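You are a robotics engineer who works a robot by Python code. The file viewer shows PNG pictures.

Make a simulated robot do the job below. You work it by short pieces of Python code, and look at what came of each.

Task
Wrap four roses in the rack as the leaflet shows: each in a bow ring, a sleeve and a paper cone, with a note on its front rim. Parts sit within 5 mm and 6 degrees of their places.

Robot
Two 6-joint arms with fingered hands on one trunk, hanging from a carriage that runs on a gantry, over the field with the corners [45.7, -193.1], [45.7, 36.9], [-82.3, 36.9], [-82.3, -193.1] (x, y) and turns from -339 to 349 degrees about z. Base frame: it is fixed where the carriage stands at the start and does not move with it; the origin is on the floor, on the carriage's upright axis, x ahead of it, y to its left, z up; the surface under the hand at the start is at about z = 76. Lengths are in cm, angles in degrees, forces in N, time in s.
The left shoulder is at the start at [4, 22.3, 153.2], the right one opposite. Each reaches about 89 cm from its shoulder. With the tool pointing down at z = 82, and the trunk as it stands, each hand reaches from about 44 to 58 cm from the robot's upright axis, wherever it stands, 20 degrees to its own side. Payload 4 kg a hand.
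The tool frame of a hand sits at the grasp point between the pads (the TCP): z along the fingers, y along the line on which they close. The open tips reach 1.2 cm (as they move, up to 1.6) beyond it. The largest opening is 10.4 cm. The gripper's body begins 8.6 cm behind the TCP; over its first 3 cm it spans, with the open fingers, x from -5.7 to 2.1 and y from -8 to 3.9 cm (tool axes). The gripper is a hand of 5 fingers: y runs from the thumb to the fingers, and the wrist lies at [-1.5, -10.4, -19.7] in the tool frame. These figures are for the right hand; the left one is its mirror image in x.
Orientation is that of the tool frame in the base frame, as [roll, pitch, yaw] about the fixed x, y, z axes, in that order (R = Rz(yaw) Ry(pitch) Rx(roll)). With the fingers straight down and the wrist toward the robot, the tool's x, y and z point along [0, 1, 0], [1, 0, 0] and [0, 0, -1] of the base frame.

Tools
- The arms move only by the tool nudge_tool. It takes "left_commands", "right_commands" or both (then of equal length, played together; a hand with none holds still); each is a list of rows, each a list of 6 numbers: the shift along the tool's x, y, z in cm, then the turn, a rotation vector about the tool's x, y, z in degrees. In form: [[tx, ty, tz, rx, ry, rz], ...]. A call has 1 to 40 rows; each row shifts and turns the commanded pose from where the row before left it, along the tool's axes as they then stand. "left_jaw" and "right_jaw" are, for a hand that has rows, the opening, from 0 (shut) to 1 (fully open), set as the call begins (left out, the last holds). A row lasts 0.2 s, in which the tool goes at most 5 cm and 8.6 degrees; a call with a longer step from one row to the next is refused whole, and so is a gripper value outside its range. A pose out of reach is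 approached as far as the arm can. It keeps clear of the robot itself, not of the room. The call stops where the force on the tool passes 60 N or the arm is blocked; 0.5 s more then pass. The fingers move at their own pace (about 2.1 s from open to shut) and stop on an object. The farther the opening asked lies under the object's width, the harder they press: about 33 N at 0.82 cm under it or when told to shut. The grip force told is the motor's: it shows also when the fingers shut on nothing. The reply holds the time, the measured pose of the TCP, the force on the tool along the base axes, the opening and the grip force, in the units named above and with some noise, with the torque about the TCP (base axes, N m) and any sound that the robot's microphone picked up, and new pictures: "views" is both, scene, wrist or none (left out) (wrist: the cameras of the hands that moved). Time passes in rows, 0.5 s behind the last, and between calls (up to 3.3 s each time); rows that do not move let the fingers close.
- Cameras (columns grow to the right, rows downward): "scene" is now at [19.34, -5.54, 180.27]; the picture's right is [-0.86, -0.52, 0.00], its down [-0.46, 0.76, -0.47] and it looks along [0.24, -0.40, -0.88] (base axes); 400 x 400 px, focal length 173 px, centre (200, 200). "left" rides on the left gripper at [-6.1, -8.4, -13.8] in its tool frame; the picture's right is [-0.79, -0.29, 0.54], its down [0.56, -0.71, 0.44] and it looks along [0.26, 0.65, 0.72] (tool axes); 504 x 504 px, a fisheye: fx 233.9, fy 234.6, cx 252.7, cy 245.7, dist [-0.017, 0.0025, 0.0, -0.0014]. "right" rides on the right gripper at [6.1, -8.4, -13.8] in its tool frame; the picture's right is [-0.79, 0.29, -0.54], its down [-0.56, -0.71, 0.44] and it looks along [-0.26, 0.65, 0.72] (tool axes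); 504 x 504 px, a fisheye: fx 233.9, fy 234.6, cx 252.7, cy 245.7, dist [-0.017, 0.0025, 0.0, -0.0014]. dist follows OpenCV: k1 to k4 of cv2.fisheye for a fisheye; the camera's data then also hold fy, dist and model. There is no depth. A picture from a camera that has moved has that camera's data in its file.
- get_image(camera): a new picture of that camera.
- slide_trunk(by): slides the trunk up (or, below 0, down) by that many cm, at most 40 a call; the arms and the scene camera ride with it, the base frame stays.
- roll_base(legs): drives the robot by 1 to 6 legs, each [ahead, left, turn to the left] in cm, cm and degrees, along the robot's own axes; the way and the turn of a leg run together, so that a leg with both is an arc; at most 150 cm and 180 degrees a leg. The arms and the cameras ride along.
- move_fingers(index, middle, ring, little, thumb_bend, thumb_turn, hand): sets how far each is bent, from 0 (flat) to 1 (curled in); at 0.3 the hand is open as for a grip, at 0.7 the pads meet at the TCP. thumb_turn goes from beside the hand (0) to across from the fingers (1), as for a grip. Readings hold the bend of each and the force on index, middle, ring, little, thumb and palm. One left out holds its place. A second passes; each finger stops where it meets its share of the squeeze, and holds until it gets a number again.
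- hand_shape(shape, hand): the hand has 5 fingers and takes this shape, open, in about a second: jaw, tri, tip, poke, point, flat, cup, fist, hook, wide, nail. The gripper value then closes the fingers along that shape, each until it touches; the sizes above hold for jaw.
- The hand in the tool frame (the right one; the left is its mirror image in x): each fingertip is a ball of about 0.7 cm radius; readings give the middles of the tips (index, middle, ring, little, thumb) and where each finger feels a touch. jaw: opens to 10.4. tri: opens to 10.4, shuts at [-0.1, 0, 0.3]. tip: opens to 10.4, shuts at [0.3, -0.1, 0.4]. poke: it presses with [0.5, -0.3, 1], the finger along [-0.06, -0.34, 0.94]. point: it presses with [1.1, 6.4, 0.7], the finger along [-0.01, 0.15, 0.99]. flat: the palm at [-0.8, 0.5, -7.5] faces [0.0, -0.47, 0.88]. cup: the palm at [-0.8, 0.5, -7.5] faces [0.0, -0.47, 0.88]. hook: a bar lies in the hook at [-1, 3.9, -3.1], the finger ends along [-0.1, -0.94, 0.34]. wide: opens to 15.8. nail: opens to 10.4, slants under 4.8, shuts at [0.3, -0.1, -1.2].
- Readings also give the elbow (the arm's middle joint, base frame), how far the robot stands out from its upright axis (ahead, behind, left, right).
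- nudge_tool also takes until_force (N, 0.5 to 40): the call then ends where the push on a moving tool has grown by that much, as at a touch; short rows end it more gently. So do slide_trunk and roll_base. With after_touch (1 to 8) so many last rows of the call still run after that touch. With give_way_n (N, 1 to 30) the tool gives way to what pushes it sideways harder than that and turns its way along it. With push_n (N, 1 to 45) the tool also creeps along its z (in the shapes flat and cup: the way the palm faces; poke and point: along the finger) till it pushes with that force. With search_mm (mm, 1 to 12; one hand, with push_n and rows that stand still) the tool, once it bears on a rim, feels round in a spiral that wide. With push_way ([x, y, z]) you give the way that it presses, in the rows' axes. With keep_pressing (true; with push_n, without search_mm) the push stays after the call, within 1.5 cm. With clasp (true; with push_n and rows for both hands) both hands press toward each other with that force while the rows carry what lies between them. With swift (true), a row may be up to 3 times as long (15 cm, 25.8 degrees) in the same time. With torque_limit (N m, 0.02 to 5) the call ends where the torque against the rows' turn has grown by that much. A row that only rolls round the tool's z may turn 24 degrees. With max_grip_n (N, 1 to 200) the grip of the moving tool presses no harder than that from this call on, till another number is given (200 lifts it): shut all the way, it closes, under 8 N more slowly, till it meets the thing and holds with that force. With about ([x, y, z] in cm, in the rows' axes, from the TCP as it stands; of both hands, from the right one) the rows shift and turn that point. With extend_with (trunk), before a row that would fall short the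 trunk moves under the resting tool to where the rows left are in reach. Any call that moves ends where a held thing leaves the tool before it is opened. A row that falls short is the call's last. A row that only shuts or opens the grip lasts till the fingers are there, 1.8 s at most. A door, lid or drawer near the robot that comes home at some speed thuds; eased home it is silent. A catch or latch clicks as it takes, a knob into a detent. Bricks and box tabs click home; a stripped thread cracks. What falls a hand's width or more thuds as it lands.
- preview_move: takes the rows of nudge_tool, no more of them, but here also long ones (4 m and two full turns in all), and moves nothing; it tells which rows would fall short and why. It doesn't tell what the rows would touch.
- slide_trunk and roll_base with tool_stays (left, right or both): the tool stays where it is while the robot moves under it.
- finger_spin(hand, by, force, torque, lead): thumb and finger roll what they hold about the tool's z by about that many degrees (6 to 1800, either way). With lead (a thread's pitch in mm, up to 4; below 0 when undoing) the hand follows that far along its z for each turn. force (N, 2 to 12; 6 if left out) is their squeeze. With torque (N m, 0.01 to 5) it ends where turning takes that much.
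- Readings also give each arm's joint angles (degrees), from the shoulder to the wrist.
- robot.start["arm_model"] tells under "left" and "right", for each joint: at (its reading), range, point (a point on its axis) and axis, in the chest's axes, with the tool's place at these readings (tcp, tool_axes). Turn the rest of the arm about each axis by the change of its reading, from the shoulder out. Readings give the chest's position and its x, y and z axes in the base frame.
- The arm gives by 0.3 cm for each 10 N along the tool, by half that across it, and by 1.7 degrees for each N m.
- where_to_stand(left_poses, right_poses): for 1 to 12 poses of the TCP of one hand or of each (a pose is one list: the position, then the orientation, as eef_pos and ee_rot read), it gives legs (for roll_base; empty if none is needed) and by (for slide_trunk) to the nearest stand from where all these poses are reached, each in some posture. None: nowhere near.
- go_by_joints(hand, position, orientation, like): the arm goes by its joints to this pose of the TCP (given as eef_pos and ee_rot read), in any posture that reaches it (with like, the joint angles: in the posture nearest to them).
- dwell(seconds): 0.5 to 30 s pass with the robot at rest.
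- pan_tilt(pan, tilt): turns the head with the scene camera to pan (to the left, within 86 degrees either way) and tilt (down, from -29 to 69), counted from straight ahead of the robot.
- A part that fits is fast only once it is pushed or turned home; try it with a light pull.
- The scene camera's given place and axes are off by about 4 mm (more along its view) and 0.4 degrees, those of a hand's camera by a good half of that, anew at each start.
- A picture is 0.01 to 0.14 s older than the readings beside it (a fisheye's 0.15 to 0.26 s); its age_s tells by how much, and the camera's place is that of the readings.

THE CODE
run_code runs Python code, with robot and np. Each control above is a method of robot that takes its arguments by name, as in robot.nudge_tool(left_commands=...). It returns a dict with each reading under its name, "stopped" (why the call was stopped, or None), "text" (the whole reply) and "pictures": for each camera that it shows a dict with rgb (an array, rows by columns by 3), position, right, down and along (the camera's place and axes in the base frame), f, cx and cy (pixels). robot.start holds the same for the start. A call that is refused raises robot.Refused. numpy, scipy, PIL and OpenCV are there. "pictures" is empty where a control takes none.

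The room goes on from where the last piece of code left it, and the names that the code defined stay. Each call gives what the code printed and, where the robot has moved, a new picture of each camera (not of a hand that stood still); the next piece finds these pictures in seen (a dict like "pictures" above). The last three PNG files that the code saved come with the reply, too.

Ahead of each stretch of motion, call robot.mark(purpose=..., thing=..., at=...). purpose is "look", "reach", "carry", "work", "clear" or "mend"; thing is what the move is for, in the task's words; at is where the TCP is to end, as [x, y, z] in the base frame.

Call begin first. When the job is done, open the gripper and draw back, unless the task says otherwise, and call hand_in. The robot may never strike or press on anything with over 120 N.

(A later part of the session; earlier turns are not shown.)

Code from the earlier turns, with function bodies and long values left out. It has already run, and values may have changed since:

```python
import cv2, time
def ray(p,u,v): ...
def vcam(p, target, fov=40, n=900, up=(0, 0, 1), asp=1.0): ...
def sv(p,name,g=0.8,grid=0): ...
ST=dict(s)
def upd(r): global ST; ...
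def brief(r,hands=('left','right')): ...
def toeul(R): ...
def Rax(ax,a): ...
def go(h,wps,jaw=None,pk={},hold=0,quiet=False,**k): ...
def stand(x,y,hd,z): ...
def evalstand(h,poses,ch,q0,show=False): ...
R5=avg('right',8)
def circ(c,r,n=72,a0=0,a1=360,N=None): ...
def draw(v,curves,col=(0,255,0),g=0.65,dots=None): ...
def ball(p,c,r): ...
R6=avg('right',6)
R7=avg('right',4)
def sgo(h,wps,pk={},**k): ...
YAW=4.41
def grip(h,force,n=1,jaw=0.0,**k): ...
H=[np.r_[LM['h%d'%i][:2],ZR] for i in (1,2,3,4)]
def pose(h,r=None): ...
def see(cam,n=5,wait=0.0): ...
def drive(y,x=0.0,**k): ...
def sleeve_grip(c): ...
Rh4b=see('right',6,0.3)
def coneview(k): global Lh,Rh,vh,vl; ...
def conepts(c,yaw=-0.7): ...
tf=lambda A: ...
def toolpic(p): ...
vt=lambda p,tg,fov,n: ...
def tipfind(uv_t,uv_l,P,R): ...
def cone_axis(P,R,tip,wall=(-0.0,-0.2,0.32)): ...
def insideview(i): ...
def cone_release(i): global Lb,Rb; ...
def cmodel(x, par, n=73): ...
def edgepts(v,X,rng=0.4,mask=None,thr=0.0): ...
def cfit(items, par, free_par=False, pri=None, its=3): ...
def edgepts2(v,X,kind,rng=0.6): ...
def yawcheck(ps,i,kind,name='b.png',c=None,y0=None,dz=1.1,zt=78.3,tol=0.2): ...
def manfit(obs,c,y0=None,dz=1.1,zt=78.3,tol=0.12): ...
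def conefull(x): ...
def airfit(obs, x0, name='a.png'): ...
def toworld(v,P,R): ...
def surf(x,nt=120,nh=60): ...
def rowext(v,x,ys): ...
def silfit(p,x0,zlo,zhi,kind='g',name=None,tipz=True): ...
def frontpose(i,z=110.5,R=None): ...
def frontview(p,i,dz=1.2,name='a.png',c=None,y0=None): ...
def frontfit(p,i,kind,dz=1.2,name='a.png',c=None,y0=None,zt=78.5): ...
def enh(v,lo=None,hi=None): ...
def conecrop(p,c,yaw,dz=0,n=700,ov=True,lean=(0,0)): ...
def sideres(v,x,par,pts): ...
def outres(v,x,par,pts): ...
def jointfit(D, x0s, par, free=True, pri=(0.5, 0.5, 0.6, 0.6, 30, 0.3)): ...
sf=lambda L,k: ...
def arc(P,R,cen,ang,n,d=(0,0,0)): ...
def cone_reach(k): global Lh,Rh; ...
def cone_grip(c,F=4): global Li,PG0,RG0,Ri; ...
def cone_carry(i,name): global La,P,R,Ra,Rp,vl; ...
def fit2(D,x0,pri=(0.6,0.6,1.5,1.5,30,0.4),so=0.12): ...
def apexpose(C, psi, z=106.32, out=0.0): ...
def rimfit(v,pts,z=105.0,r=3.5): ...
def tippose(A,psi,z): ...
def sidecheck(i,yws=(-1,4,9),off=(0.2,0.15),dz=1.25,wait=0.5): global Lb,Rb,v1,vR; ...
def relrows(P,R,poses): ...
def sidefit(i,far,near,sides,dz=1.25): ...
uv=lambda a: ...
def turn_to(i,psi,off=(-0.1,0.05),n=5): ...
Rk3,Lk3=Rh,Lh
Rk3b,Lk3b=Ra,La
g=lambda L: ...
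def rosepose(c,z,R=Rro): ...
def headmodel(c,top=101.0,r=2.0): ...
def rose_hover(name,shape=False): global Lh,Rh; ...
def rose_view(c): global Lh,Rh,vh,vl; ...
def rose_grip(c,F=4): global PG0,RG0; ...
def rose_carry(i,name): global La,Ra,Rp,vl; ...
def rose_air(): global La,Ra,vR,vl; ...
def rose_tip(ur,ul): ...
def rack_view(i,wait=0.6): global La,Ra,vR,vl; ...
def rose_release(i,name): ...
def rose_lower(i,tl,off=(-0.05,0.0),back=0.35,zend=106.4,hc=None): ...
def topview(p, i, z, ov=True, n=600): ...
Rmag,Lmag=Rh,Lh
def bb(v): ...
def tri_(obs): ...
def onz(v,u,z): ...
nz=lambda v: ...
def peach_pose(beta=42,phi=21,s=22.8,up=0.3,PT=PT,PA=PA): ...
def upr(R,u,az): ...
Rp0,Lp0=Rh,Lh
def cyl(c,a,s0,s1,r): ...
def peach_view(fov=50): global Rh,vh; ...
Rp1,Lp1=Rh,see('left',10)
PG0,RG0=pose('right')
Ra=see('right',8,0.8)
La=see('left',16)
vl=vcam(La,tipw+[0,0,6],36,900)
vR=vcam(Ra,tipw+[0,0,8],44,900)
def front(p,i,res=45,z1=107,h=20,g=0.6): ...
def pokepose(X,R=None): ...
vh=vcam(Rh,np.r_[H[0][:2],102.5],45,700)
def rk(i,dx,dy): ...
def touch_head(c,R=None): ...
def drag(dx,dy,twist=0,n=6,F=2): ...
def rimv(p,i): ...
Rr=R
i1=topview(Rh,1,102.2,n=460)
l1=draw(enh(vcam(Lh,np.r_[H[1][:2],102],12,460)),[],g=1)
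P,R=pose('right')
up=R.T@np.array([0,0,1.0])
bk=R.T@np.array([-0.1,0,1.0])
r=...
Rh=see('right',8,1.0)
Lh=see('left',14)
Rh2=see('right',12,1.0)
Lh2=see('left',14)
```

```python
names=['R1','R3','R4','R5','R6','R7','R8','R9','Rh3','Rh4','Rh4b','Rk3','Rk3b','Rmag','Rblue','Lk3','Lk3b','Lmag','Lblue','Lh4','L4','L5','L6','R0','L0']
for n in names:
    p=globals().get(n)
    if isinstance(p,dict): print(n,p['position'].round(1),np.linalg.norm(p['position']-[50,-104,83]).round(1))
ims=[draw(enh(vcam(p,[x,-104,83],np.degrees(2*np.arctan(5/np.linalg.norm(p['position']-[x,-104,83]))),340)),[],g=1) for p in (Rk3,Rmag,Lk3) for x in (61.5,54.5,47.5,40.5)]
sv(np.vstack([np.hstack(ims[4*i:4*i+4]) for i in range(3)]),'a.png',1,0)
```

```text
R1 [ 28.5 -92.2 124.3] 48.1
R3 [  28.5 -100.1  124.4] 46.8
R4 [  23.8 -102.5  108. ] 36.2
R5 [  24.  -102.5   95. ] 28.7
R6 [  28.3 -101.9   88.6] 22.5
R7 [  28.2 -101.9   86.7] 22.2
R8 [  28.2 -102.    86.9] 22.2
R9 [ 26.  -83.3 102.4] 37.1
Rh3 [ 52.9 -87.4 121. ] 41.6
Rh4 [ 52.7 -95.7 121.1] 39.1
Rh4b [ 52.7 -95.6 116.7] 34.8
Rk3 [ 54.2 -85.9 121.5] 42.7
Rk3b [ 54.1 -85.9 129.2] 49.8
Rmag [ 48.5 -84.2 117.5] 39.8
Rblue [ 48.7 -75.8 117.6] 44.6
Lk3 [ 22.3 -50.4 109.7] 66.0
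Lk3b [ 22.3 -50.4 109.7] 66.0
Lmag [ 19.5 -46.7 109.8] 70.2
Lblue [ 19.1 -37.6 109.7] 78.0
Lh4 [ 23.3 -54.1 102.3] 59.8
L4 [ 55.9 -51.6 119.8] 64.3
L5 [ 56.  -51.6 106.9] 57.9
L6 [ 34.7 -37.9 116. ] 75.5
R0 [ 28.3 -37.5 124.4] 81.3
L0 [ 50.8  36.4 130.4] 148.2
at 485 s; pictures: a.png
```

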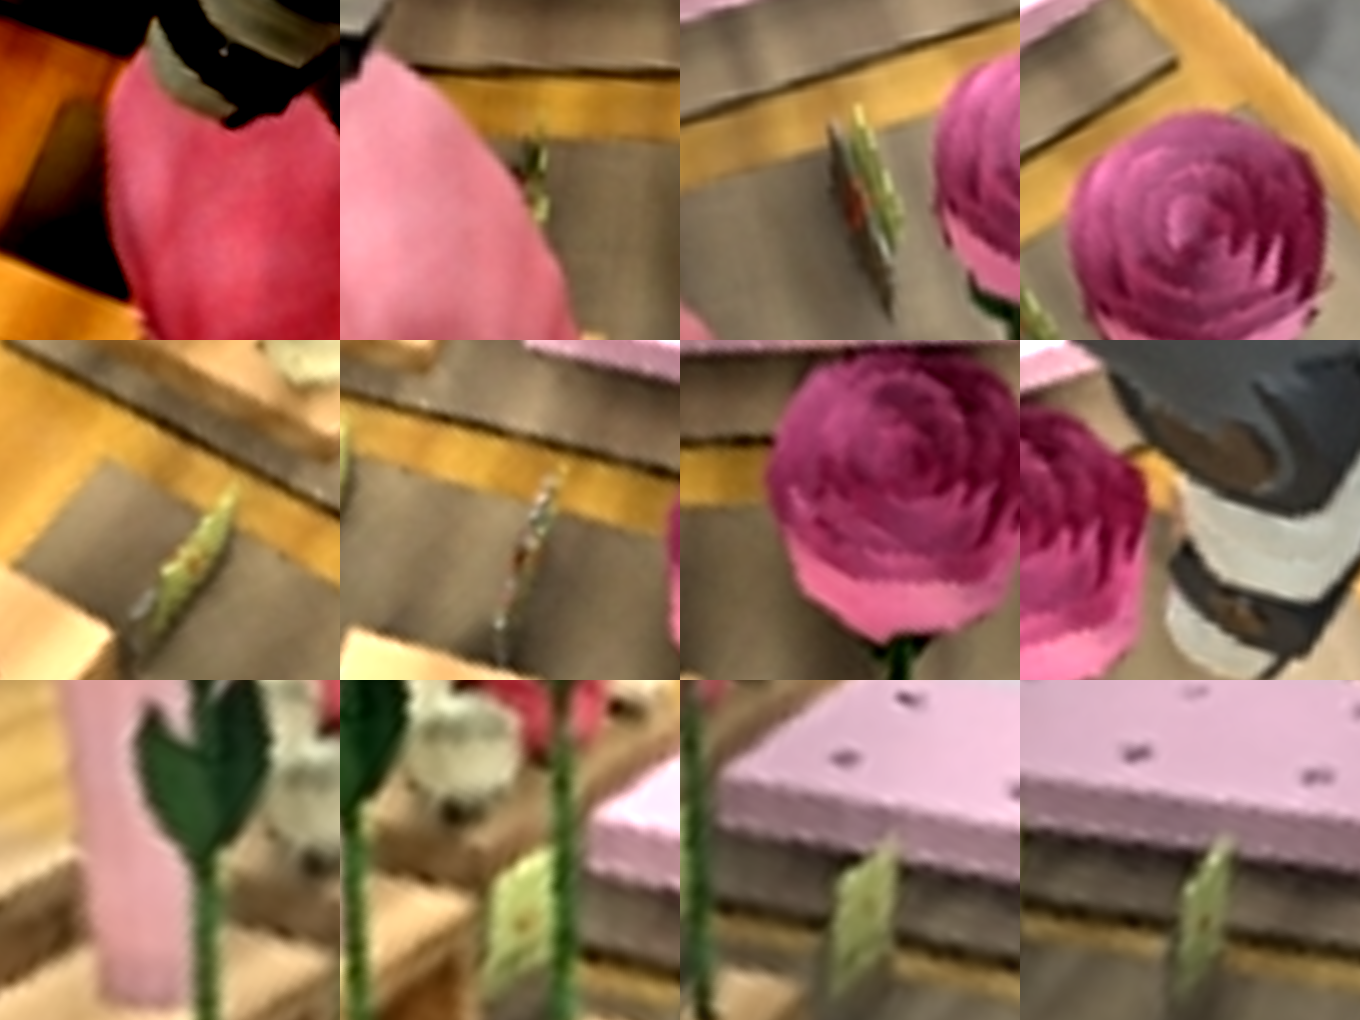

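```python
def crop(p,X,half=4,n=450,enhance=True):
    v=vcam(p,X,np.degrees(2*np.arctan(half/np.linalg.norm(p['position']-np.array(X)))),n);return v,(draw(enh(v),[],g=1) if enhance else draw(v,[],g=0.6))
r1=[crop(p,[40.5,-104,82])[1] for p in (R7,R6,R5)]
r2=[crop(Rh4b,[x,-104,82])[1] for x in (61.5,54.5,47.5)]
r3=[crop(Rh4b,[40.5,-104,82])[1],crop(Rk3b,[40.5,-104,82])[1],crop(Rp1,[40.5,-104,82])[1]]
sv(np.vstack([np.hstack(r1),np.hstack(r2),np.hstack(r3)]),'a.png',1,0)
```

```text
at 485 s; pictures: a.png
```

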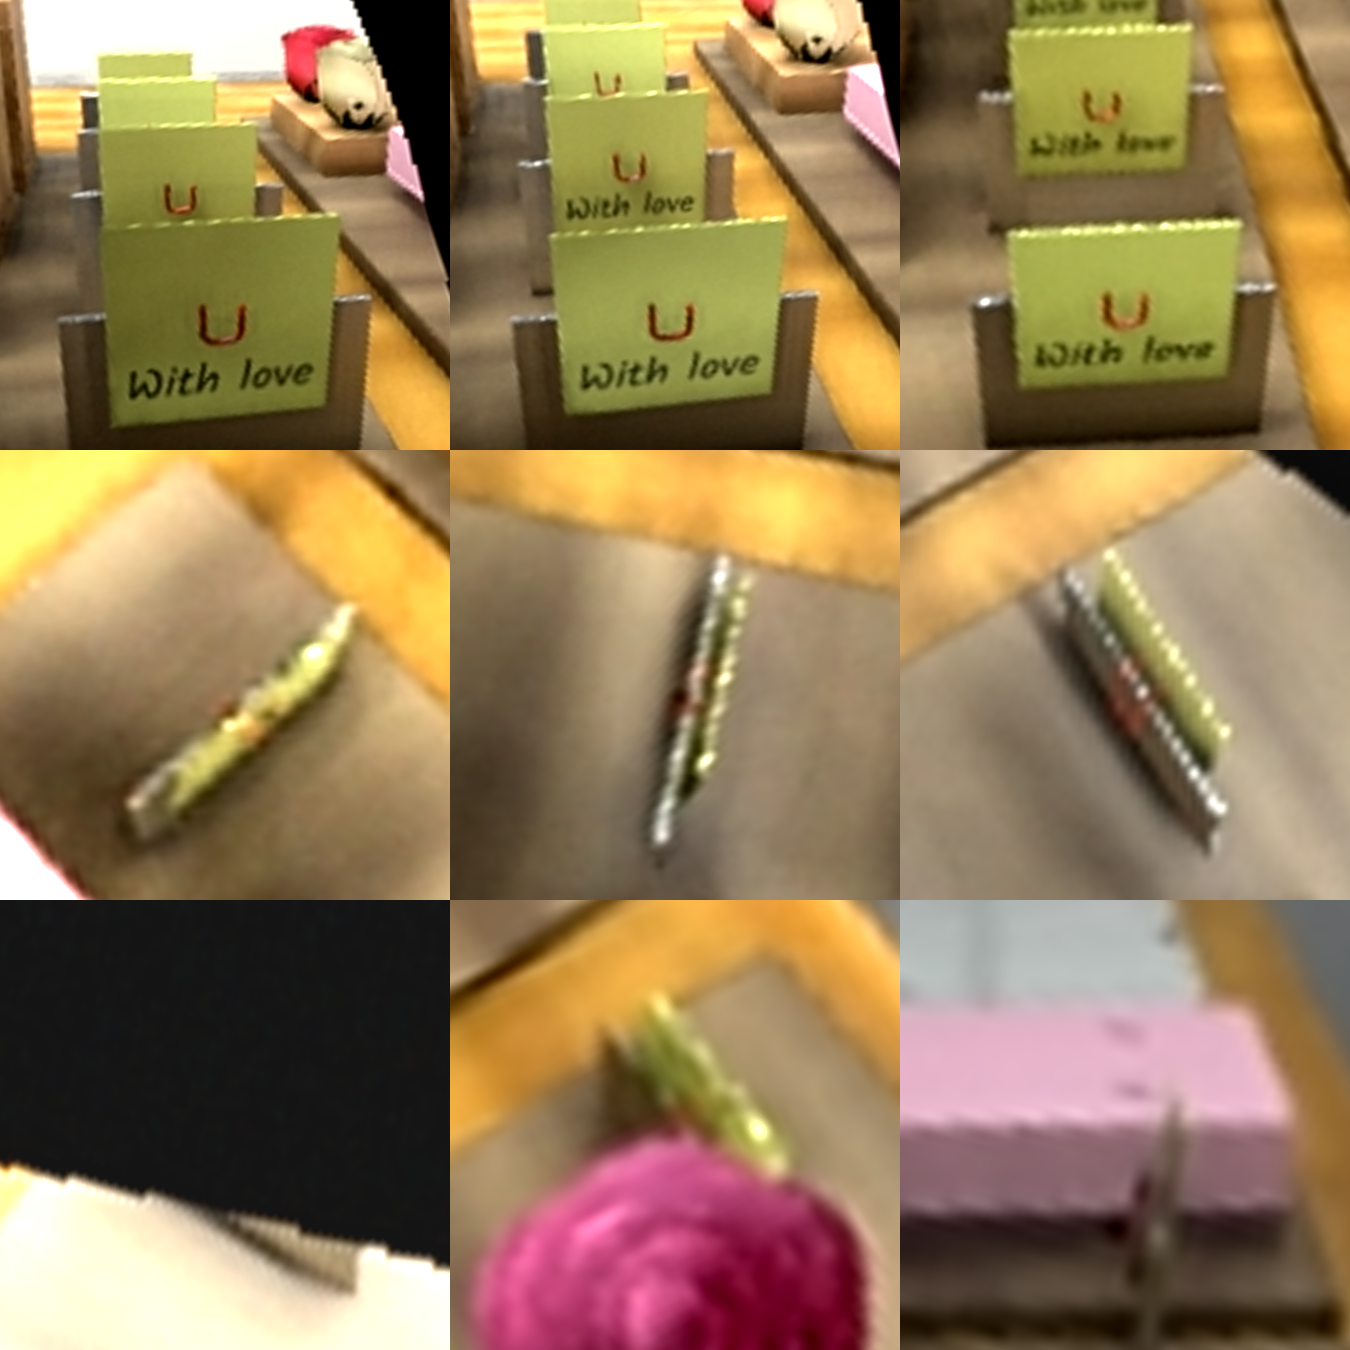

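```python
V7,_=crop(R7,[40.5,-104,82]);V6,_=crop(R6,[40.5,-104,82]);V5,_=crop(R5,[40.5,-104,82])
VH=[crop(Rh4b,[x,-104,82])[0] for x in (61.5,54.5,47.5)];VK=crop(Rk3b,[40.5,-104,82])[0];VP=crop(Rp1,[40.5,-104,82])[0]
print('n1 TL',tri_([(V7,(102,228)),(V6,(102,237)),(V5,(108,232)),(VK,(322,262))]))
print('n1 TR',tri_([(V7,(338,214)),(V6,(337,217)),(V5,(343,221)),(VK,(205,95)),(VP,(278,198))]))
print('n1 BL',tri_([(V7,(112,425)),(V6,(116,414)),(V5,(119,388))]))
print('n1 BR',tri_([(V7,(325,406)),(V6,(321,394)),(V5,(333,378))]))
print('p1 TL',tri_([(V7,(59,318)),(V6,(63,319)),(V5,(75,302))]))
print('p1 TR',tri_([(V7,(369,296)),(V6,(367,293)),(V5,(375,285))]))
print('n2 TL',tri_([(V7,(101,128)),(V6,(96,97)),(V5,(108,31)),(VH[2],(325,283))]))
print('n2 TR',tri_([(V7,(256,125)),(V6,(257,92)),(V5,(291,25)),(VH[2],(208,103))]))
print('p2 TL',tri_([(V7,(72,195)),(V6,(68,163)),(V5,(80,96)),(VH[2],(320,362))]))
print('p2 TR',tri_([(V7,(282,186)),(V6,(283,150)),(V5,(324,88)),(VH[2],(165,120))]))
print('n3 TL',tri_([(V7,(100,80)),(V6,(92,28)),(VH[1],(255,320))]))
print('n3 TR',tri_([(V7,(216,77)),(V6,(215,25)),(VH[1],(297,122))]))
print('n4 TL',tri_([(V7,(99,56)),(VH[0],(192,310))]))
print('n4 TR',tri_([(V7,(192,55)),(VH[0],(348,156))]))
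ims=[crop(Rp1,[40.8,-104,81.5],2.5,600)[1],crop(Rp0,[40.8,-104,81.5],2.5,600)[1]]
sv(np.hstack(ims),'a.png',1,60);print(Rp1['position'],Rp0['position'])
```

```text
n1 TL (array([  39.73, -101.96,   82.47]), array([0.15, 0.15, 0.1 , 0.25]))
n1 TR (array([  39.54, -105.86,   82.43]), array([0.1 , 0.13, 0.23, 0.28, 0.37]))
n1 BL (array([  40.55, -101.84,   77.98]), array([0.05, 0.05, 0.06]))
n1 BR (array([  40.69, -106.13,   77.77]), array([0.06, 0.08, 0.08]))
p1 TL (array([  40.4 , -101.08,   80.45]), array([0.09, 0.08, 0.15]))
p1 TR (array([  40.56, -106.82,   80.29]), array([0.04, 0.06, 0.03]))
n2 TL (array([  46.68, -101.99,   82.48]), array([0.07, 0.1 , 0.11, 0.08]))
n2 TR (array([  46.66, -105.92,   82.41]), array([0.09, 0.1 , 0.14, 0.07]))
p2 TL (array([  47.21, -101.18,   80.58]), array([0.07, 0.11, 0.13, 0.06]))
p2 TR (array([  47.16, -106.75,   80.54]), array([0.04, 0.07, 0.15, 0.06]))
n3 TL (array([  53.61, -102.11,   82.44]), array([0.05, 0.17, 0.23]))
n3 TR (array([  53.62, -105.96,   82.38]), array([0.04, 0.09, 0.06]))
n4 TL (array([  60.68, -102.28,   82.28]), array([0.15, 0.15]))
n4 TR (array([  60.87, -106.26,   82.22]), array([0.17, 0.17]))
[ 42.32 -51.83  94.54] [ 42.4  -51.89 112.97]
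at 485 s; pictures: a.png
```

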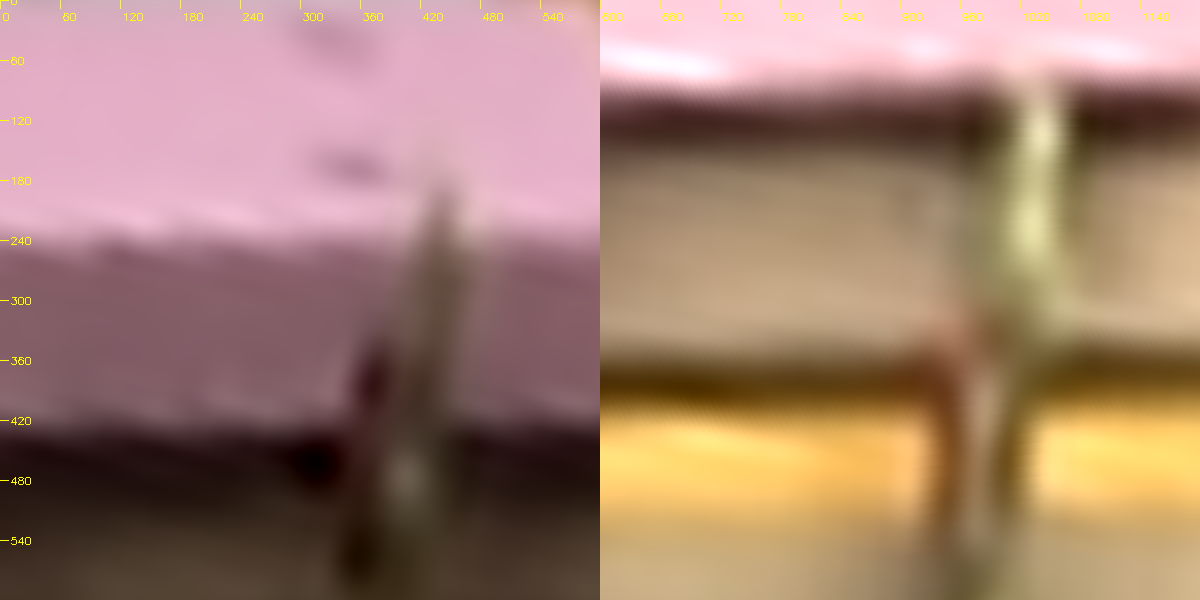

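```python
NT={1:np.array([39.65,-103.92,82.45]),2:np.array([46.67,-103.98,82.45]),3:np.array([53.64,-104.06,82.42]),4:np.array([60.66,-104.17,82.38])}
nT=nz([0.64,1.13,0.13]);PM=np.array([0.30,-0.15,0.40])
def cardframe(yaw,lean,roll=0):
    # columns: n (toward the back), s (to the left), u (up)
    return Rax('z',yaw)@Rax('y',-lean)@Rax('x',roll)
zl=nz(np.array([0,0,1.])-nT*nT[2]);FT=np.c_[nT,np.cross(-zl,nT),-zl]   # card frame in the tool
def notepose(top,F,depth=0.8):
    R=F@FT.T;return top-depth*F[:,2]-R@PM,R
def cardlines(top,F,w=4.0,h=4.0):
    q=lambda a,b,c=0:top+a*F[:,1]-b*F[:,2]+c*F[:,0]
    return [np.array([q(w/2,0),q(-w/2,0),q(-w/2,h),q(w/2,h),q(w/2,0)])]
F0=cardframe(-0.7,6)
Pn,Rn_=notepose(NT[4],F0);print(Pn,toeul(Rn_))
for bx in (-3,-1,1): print(evalstand('right',[(Pn,Rn_),(Pn+[-14,0,29],Rn_),(Pn+[-14,0,24],Rn_)],stand(bx,-74,0,143.1),[10,0,0,60,-20,-50,30]))
```

```text
[  60.64 -104.5    81.97] [169.77  -5.74  60.29]
(np.float64(13.879985734139243), array([[ 28.29,   0.59,   0.  ,  28.88, -55.19, -21.09,  78.34],
       [  8.09,  -4.88,   0.  , 121.77, -21.74, -84.43,  23.93],
       [  3.13,  -4.34,   0.  , 116.73, -21.72, -75.12,  27.61]]))
(np.float64(17.66181261106865), array([[ 22.76,  -0.01,   0.  ,  38.91, -47.84, -24.29,  70.04],
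       [  5.27,  -5.34,   0.  , 125.49, -21.91, -85.1 ,  23.17],
       [  0.05,  -4.71,   0.  , 120.32, -21.79, -75.45,  27.03]]))
(np.float64(14.904119664655418), array([[ 18.08,  -0.34,   0.  ,  46.64, -43.8 , -26.6 ,  65.3 ],
       [  2.39,  -5.84,   0.  , 129.1 , -22.07, -85.58,  22.4 ],
       [ -3.09,  -5.12,   0.  , 123.77, -21.85, -75.59,  26.49]]))
at 485 s; pictures: none, as the robot has not moved
```

```python
def note_view(k,top=None,F=None,fov=40):
    global Rh,Lh,vh,vl
    top=NT[k] if top is None else top;F=F0 if F is None else F
    Rh=see('right',12,0.6);Lh=see('left',12)
    P,R=pose('right');T=np.array(ST['right_fingertips'])@R.T+P;print(P,T[[0,4]])
    vh=vcam(Rh,top-[0,0,1.5],fov,700);i1=draw(enh(vh),cardlines(top,F)+[ball(vh,T[i],.7) for i in(0,4)],g=1)
    vl=vcam(Lh,top,12,700);i2=draw(enh(vl),cardlines(top,F)+[ball(vl,T[i],.7) for i in(0,4)],g=1)
    sv(np.hstack([i1,i2]),'a.png',1,100)
robot.mark(purpose='reach',thing='note',at=Pn.round(1).tolist())
upd(robot.hand_shape(shape='tip',hand='right'))
P,R=pose('right')
drive(-74,x=-1.5)
P,R=pose('right');print(P)
sgo('right',[(Pn+[-0.5,0,9],Rn_,4.0),(Pn+[0,0,3.0],Rn_)],jaw=0.15,pk=dict(v=3.0),max_grip_n=200)
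note_view(4)
sv(np.hstack([crop(Rh,NT[3]-[-0.3,0,2],3.2,700)[1],crop(Rh,NT[2]-[-0.3,0,2],3.2,700)[1]]),'b.png',1,100);print(Rh['position'])
```

```text
drive [-1.28, -75.14, 0.4] None 491.1
[  51.66 -118.28  108.83]
right 12 rows; err 0.0 qmin [ 12.  -2.   0.  49. -40. -81.  39.] qmax [ 21.  15.   0. 105. -15. -31.  60.] maxstep 8.1 end [ 21.  -1.   0.  49. -40. -31.  60.]
t 494.0 stopped None base [-1.28, -75.12, 0.4] chest [-1.63, -74.79, 143.17]
  right [60.6, -104.24, 84.92] [169.8, -5.6, 60.3] F [-0.6, 0.2, -0.1] T [-0.02, 0.01, 0.04] w 1.31 g 0.1 ff [0.0, 0.0, 0.0, 0.0, 0.0, 0.1] q [20.6, -1.4, 0.0, 49.5, -39.4, -31.4, 59.6]
  off [-0.1   0.19 -0.02] [-0.04  0.11 -0.04]
[  60.54 -104.31   84.95] [[  62.11 -104.4    84.87]
 [  59.32 -103.6    84.41]]
[ 53.55 -95.18  97.73]
at 494 s; pictures: scene, right, left, a.png, b.png
```

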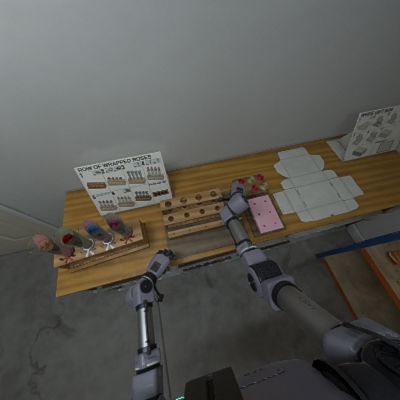

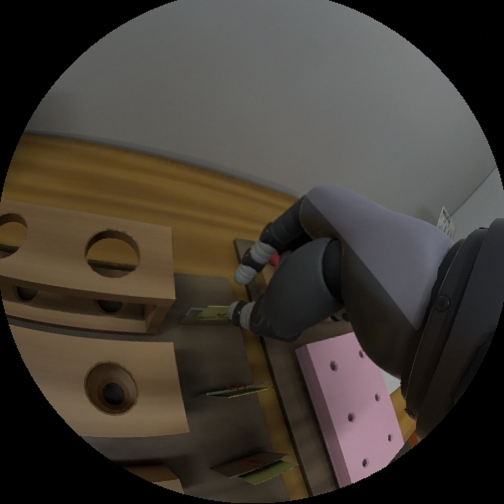

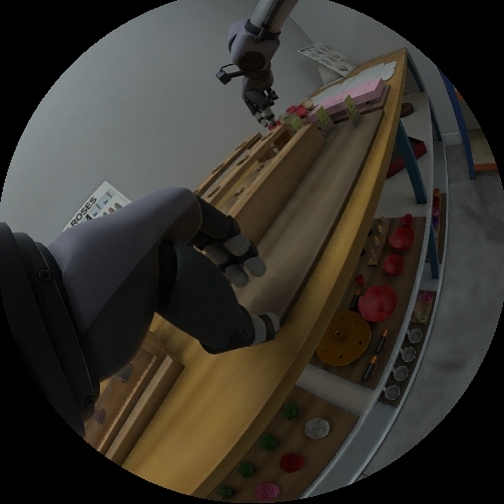

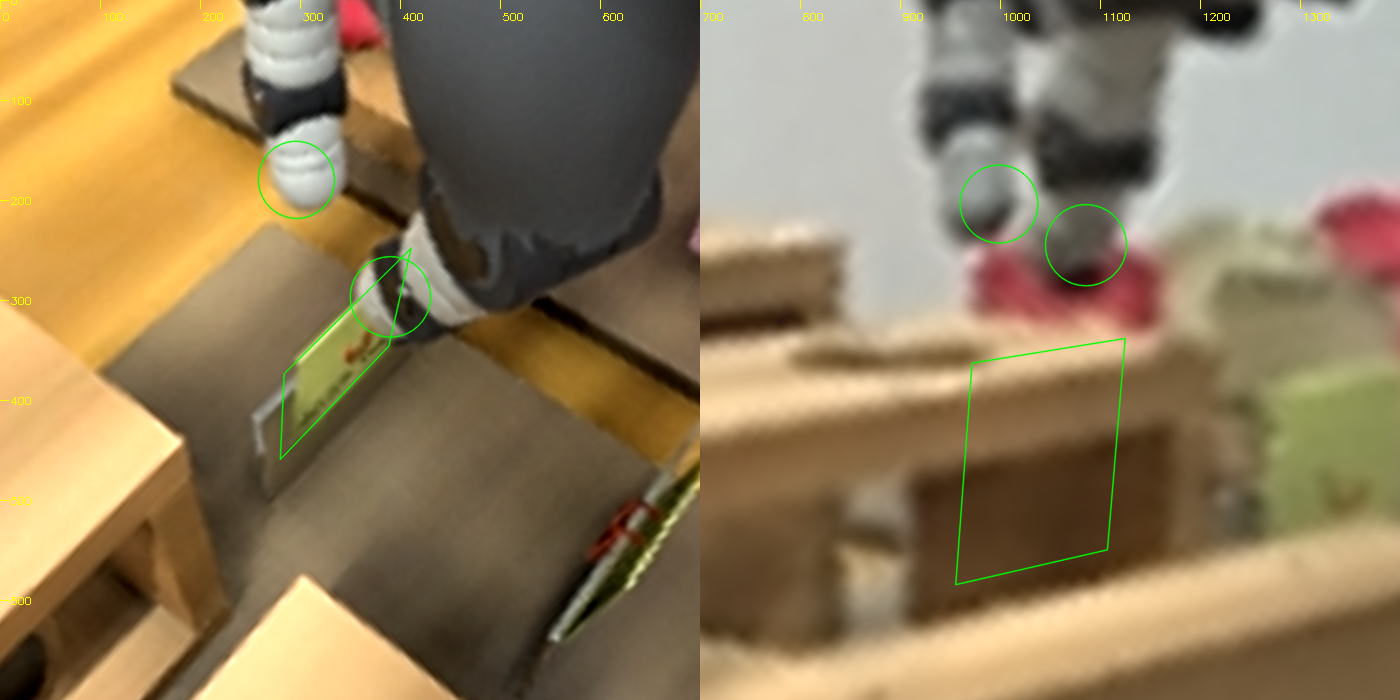

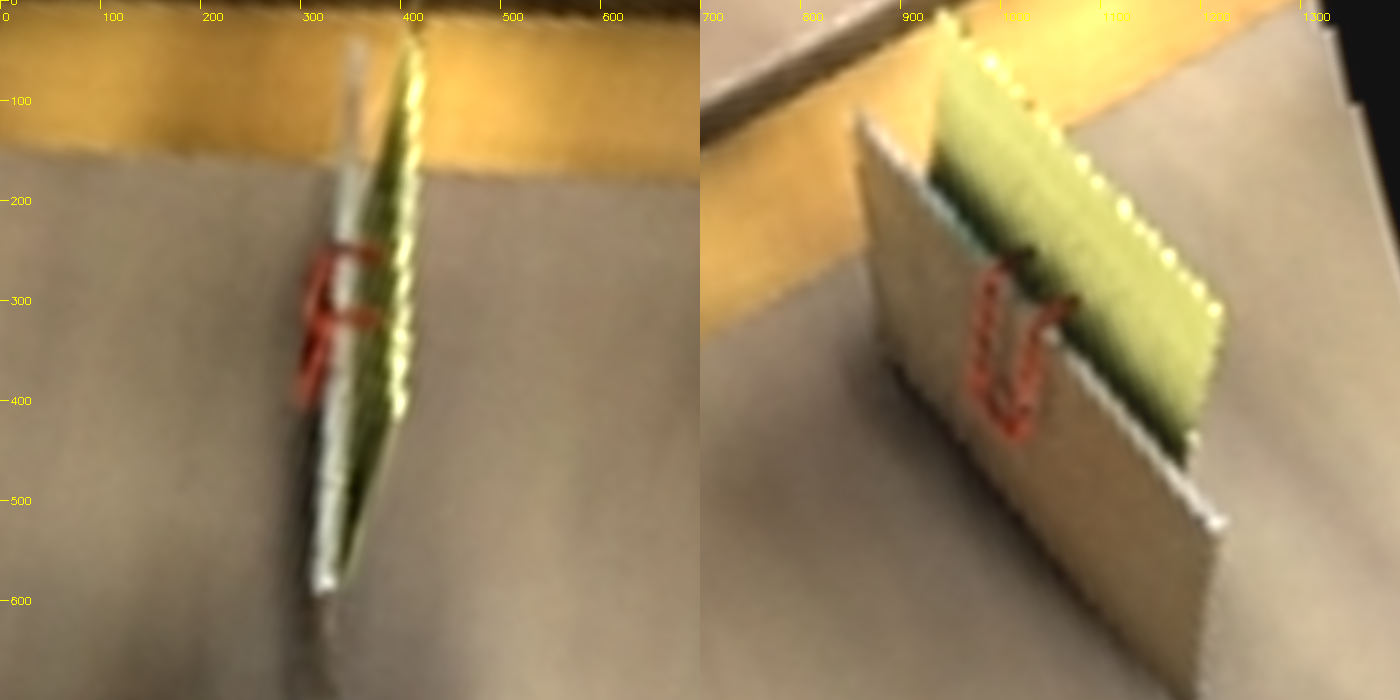

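```python
RhN4,LhN4=Rh,Lh
v3=crop(Rh,NT[3]-[-0.3,0,2],3.2,700)[0];v2=crop(Rh,NT[2]-[-0.3,0,2],3.2,700)[0]
def onx(v,u,x): d=ray(v,*u);return v['position']+d*(x-v['position'][0])/d[0]
def ony(v,u,y): d=ray(v,*u);return v['position']+d*(y-v['position'][1])/d[1]
print('n3 top',onz(v3,(397,415),82.42),onz(v3,(415,40),82.42))
print('p3 top',onz(v3,(325,585),80.55),onz(v3,(358,45),80.55))
print('n3 BL',ony(v3,(340,585),-102.1))
print('bridge near',ony(v3,(378,320),-103.65),ony(v3,(322,315),-103.65),'leg end',ony(v3,(303,408),-103.75))
print('n2 top',onz(v2,(518,312),82.45),onz(v2,(243,12),82.45),'plate',onz(v2,(520,523),80.55),onz(v2,(160,120),80.55))
for x in (47.2,47.4,47.6):
    print(x,'leg top',onx(v2,(345,322),x),onx(v2,(292,272),x),'end',onx(v2,(318,437),x),onx(v2,(275,395),x))
print('bridge at card',onz(v2,(375,300),80.6),onz(v2,(330,255),80.6))
print('leg ends by y',ony(v2,(320,437),-103.62),ony(v2,(275,395),-104.32))
```

```text
n3 top [  53.49 -102.47   82.42] [  53.46 -106.1    82.42]
p3 top [  54.05 -101.72   80.55] [  54.01 -107.35   80.55]
n3 BL [  53.94 -102.1    79.56]
bridge near [  53.68 -103.65   81.8 ] [  54.16 -103.65   81.85] leg end [  54.37 -103.75   79.8 ]
n2 top [  46.41 -102.43   82.45] [  46.35 -106.4    82.45] plate [  46.89 -101.62   80.55] [  46.9  -107.16   80.55]
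47.2 leg top [  47.2  -103.74   81.42] [  47.2  -104.54   81.26] end [  47.2  -104.19   78.81] [  47.2  -104.92   78.64]
47.4 leg top [  47.4  -103.47   81.93] [  47.4  -104.24   81.78] end [  47.4  -103.91   79.41] [  47.4  -104.61   79.25]
47.6 leg top [  47.6  -103.21   82.45] [  47.6  -103.95   82.3 ] end [  47.6  -103.63   80.  ] [  47.6  -104.31   79.85]
bridge at card [  46.52 -104.2    80.6 ] [  46.55 -104.86   80.6 ]
leg ends by y [  47.58 -103.62   79.99] [  47.59 -104.32   79.82]
at 494 s; pictures: none, as the robot has not moved
```

```python
v4,im=crop(Rh,NT[4]-[-0.3,0.3,2],3.2,700);sv(im,'a.png',1,50)
v3b,im=crop(Rh,NT[3]-[-0.3,0.6,1.3],3.6,700);sv(im,'b.png',1,50)
vL,im=crop(Lh,[47,-104,82],9,900);sv(draw(enh(vL),sum([cardlines(NT[k],F0) for k in (1,2,3)],[]),g=1),'c.png',1,50)
```

```text
at 494 s; pictures: a.png, b.png, c.png
```

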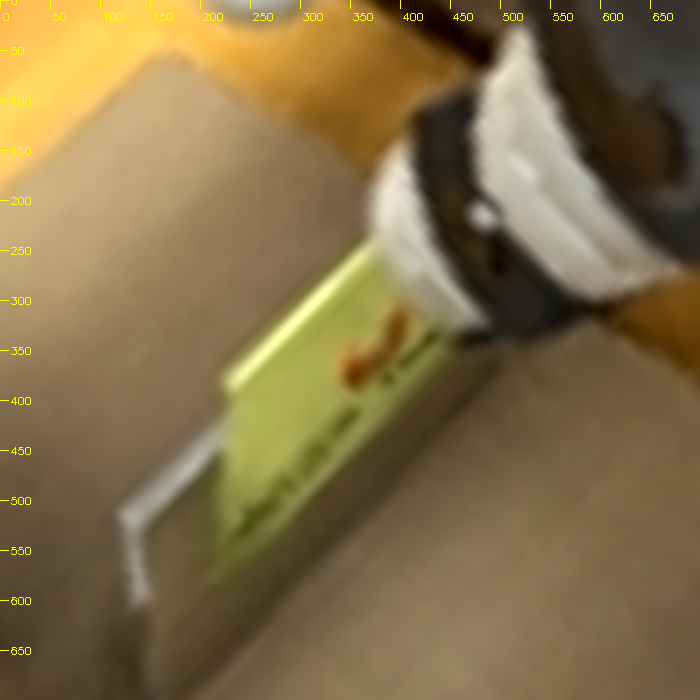

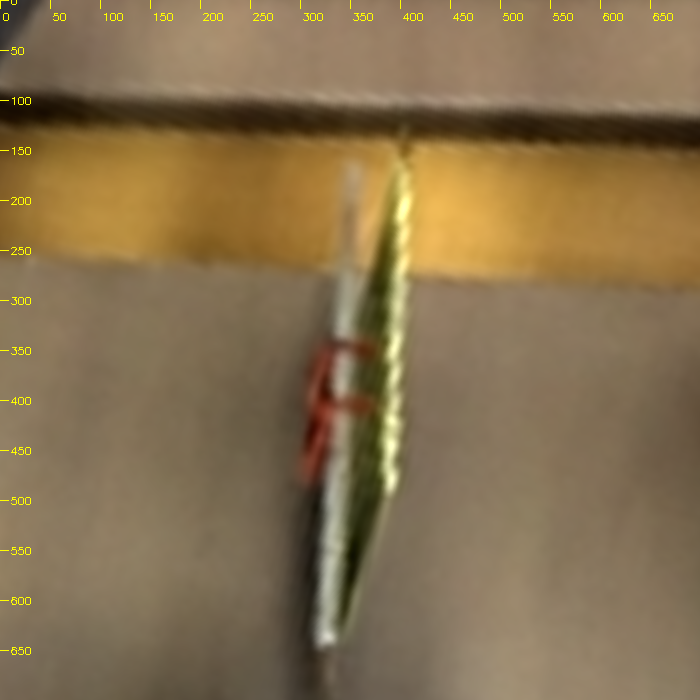

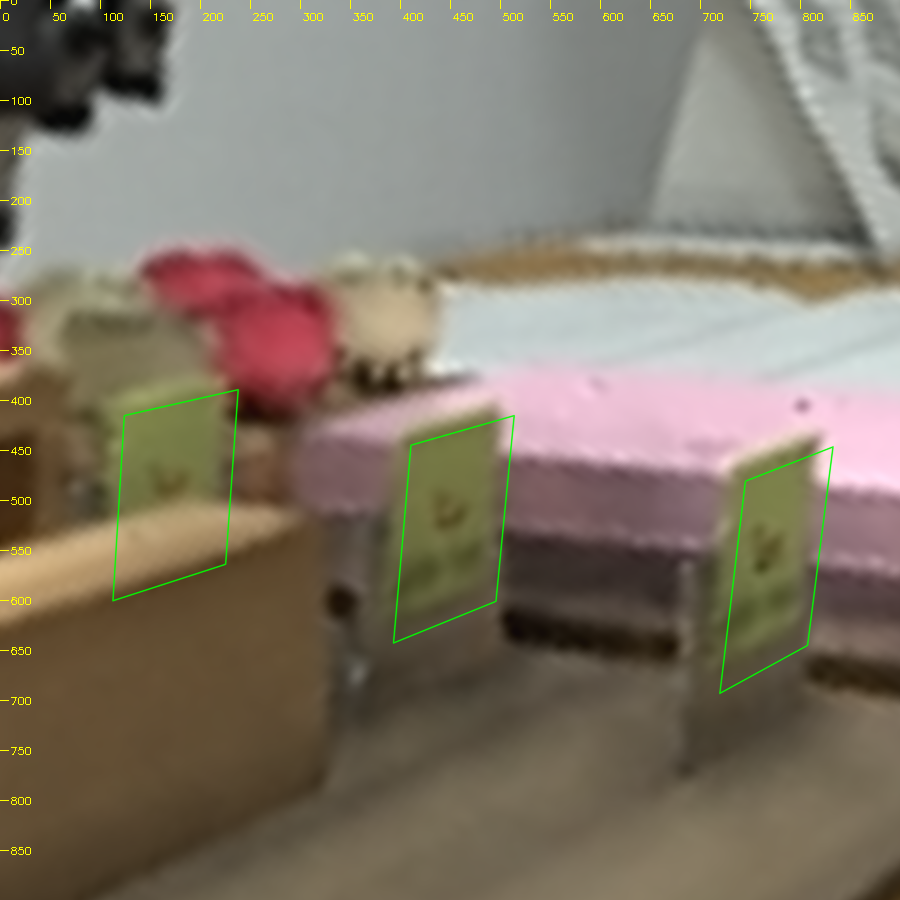

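```python
for z in (82.45,82.75):
    print(z,'n4',onz(v4,(224,384),z),onz(v4,(372,243),z),'n3',onz(v3b,(391,492),z),onz(v3b,(403,128),z),'n2',onz(v2,(518,312),z),onz(v2,(243,12),z))
z=82.75
tl4=onz(v4,(224,384),z);print('BL',ony(v4,(210,582),tl4[1]))
NT[4]=tl4+[-0.02,-1.95,0];NT[3]=(onz(v3b,(391,492),z)+onz(v3b,(403,128),z))/2;NT[2]=(onz(v2,(518,312),z)+onz(v2,(243,12),z))/2;NT[1]=NT[2]-[7.0,-0.08,0]
print(NT)
F0=cardframe(-0.7,6.5)
def note_grip(k,F=2.0,depth=0.8):
    global PG0,RG0
    Pn,Rn_=notepose(NT[k],F0,depth)
    go('right',[(Pn,Rn_)],pk=dict(v=0.8))
    r=grip('right',F,n=4);print(r['right_fingertips'])
    PG0,RG0=pose('right')
note_grip(4)
note_view(4)
```

```text
82.45 n4 [  60.66 -102.48   82.45] [  60.61 -104.32   82.45] n3 [  53.48 -102.44   82.45] [  53.48 -106.52   82.45] n2 [  46.41 -102.43   82.45] [  46.35 -106.4    82.45]
82.75 n4 [  60.52 -102.34   82.75] [  60.47 -104.14   82.75] n3 [  53.48 -102.29   82.75] [  53.48 -106.29   82.75] n2 [  46.55 -102.29   82.75] [  46.49 -106.18   82.75]
BL [  60.9  -102.34   79.1 ]
{1: array([  39.52, -104.16,   82.75]), 2: array([  46.52, -104.24,   82.75]), 3: array([  53.48, -104.29,   82.75]), 4: array([  60.5 , -104.29,   82.75])}
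t 495.4 stopped None base [-1.28, -75.12, 0.4] chest [-1.63, -74.79, 143.17]
  right [60.58, -104.61, 82.42] [169.4, -5.8, 60.4] F [0.9, 0.7, -0.1] T [0.02, -0.03, 0.02] w 1.33 g 0.0 ff [0.0, 0.1, 0.1, 0.0, 0.0, 0.0] q [22.8, -0.3, 0.0, 39.4, -48.6, -24.8, 70.8]
  off [ 0.1  -0.03  0.06] [-0.1   0.11  0.03]
t 496.7 stopped None base [-1.28, -75.12, 0.4] chest [-1.62, -74.79, 143.17]
  right [60.61, -104.61, 82.44] [169.4, -6.0, 60.3] F [0.1, -0.4, -0.4] T [0.01, 0.01, -0.02] w 0.01 g 2.4 ff [3.2, 0.1, 0.0, 0.0, 2.9, 0.1] q [22.8, -0.3, 0.0, 39.5, -48.5, -24.9, 70.7]
   left_mean force [0.23, 0.02, -0.14]
   right_mean force [0.26, -0.12, 0.09]
   right_touch [[0.32, -0.23, 0.49], None, None, None, [0.32, -0.3, 0.36]]
[[0.62, 0.29, 0.42], [-1.02, -0.36, -5.04], [-2.58, -0.62, -5.79], [-4.23, -0.92, -6.5], [-0.04, -0.8, 0.25]]
[  60.6  -104.65   82.43] [[  61.24 -104.26   82.14]
 [  59.96 -104.28   82.03]]
at 497 s; pictures: scene, right, a.png
```

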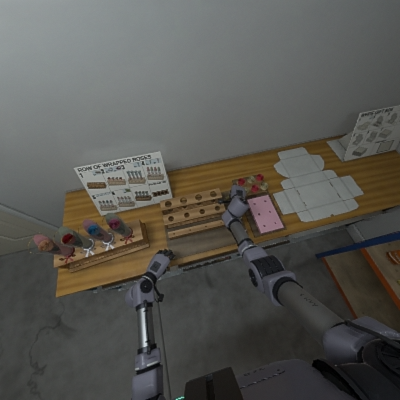

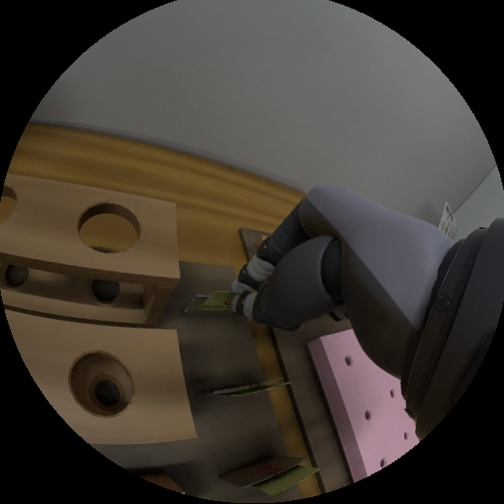

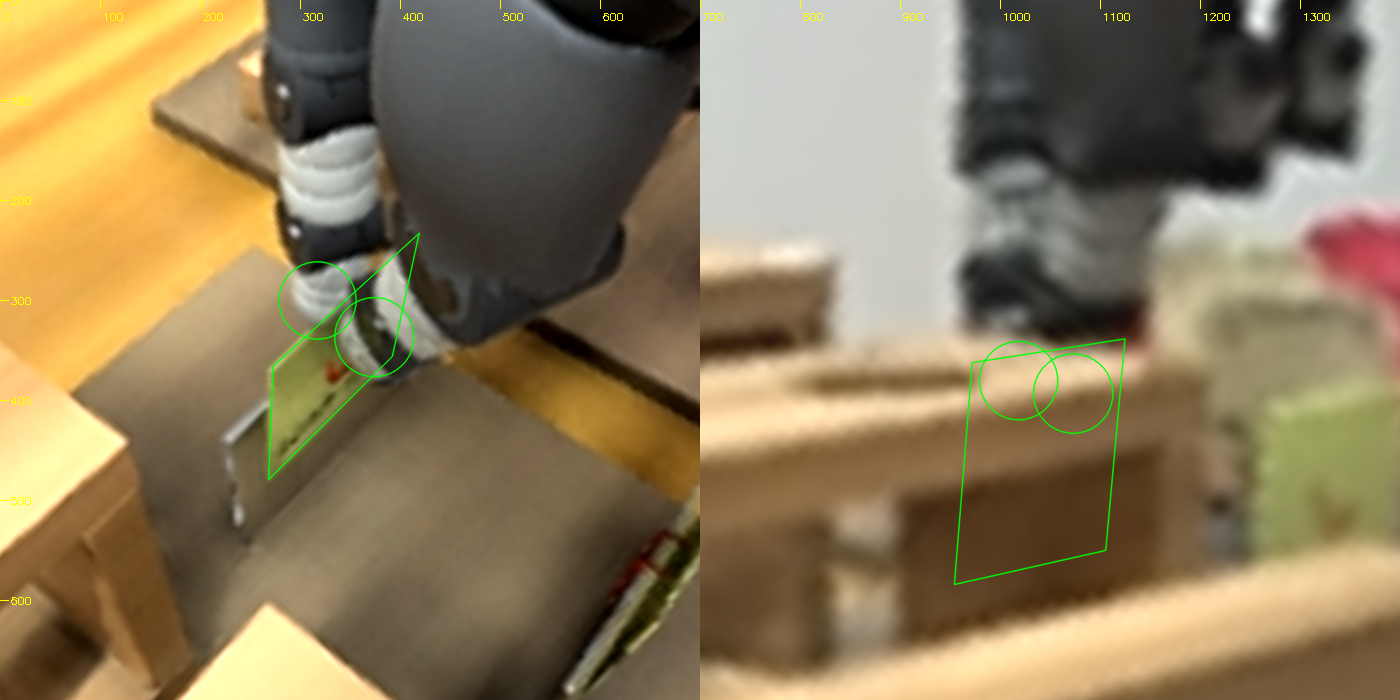

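```python
F1=cardframe(YAW,5.5)
def note_carry(i,k):
    global Rg0,Fin,topin
    P,R=pose('right')
    Fin=RG0.T@F0;topin=RG0.T@(NT[k]-PG0)
    top=np.r_[rk(i,-3.5-0.22-0.3-0.45,0),110.6]
    Pe,Re=notepose(top,F1)
    robot.mark(purpose='carry',thing='note',at=[round(Pe[0]+0.6,1),round(Pe[1],1),106.4])
    r=go('right',[(P+[-0.14,0,2.8],R)],pk=dict(v=0.8),quiet=True)
    assert r['right_finger forces'][4]>1 and r['stopped'] is None,r['text']
    P,R=pose('right');bx,by,hd=ST['robot x, y, heading']
    r=sgo('right',[(P+[-0.3,0,5],R,3.0),([Pe[0],by-30,Pe[2]],Re)],pk=dict(v=3.0))
    assert r['right_finger forces'][4]>1
    P,R=pose('right')
    drive(by+Pe[1]-P[1],x=bx)
    note_air(i)
def note_air(i,wait=0.8):
    global Ra,La,vR,vl
    Ra=see('right',20,wait);La=see('left',24)
    P,R=pose('right');print(P,toeul(R),ST['right_finger forces'],ST['right_fingertips'])
    top=P+R@topin;F=R@Fin
    vR=vcam(Ra,top-[-1.5,0,3.5],42,800);vl=vcam(La,top-[-0.5,0,3.5],11,600)
    rim=circ(np.r_[H[i][:2],104.9],3.52)
    sv(np.hstack([draw(enh(vR),[],g=1),draw(enh(vR),cardlines(top,F,4,3.8)+[rim],g=1)[:,100:700]]),'a.png',1,50)
    sv(np.hstack([draw(enh(vl),[],g=1),draw(enh(vl),cardlines(top,F,4,3.8)+[rim],g=1)]),'b.png',1,50)
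note_carry(0,4)
```

```text
right 12 rows; err 0.0 qmin [  2.  -2.   0.  55. -36. -85.  22.] qmax [ 19.  -1.   0. 128. -16. -34.  56.] maxstep 9.2 end [  2.  -2.   0. 128. -16. -85.  22.]
t 501.1 stopped None base [-1.28, -75.12, 0.4] chest [-1.62, -74.79, 143.17]
  right [45.09, -105.19, 110.27] [170.0, -5.7, 65.2] F [0.1, 0.1, -0.5] T [-0.03, -0.02, -0.02] w 0.01 g 2.5 ff [2.8, 0.1, 0.0, 0.0, 2.7, 0.1] q [1.8, -1.7, 0.0, 128.2, -15.8, -84.4, 21.9]
   right_touch [[0.3, -0.14, 0.42], None, None, None, [0.35, -0.28, 0.37]]
  off [-0.09 -0.12  0.05] [ 0.11 -0.28 -0.19]
drive [-1.53, 7.87, 0.3] None 505.6
[ 45.17 -22.55 110.12] [170.    -5.64  65.2 ] [2.8, 0.0, 0.0, 0.1, 2.8, 0.0] [[0.62, 0.29, 0.42], [-0.99, -0.34, -5.18], [-2.58, -0.62, -5.79], [-4.23, -0.92, -6.5], [-0.04, -0.8, 0.25]]
at 506 s; pictures: scene, right, left, a.png, b.png
```

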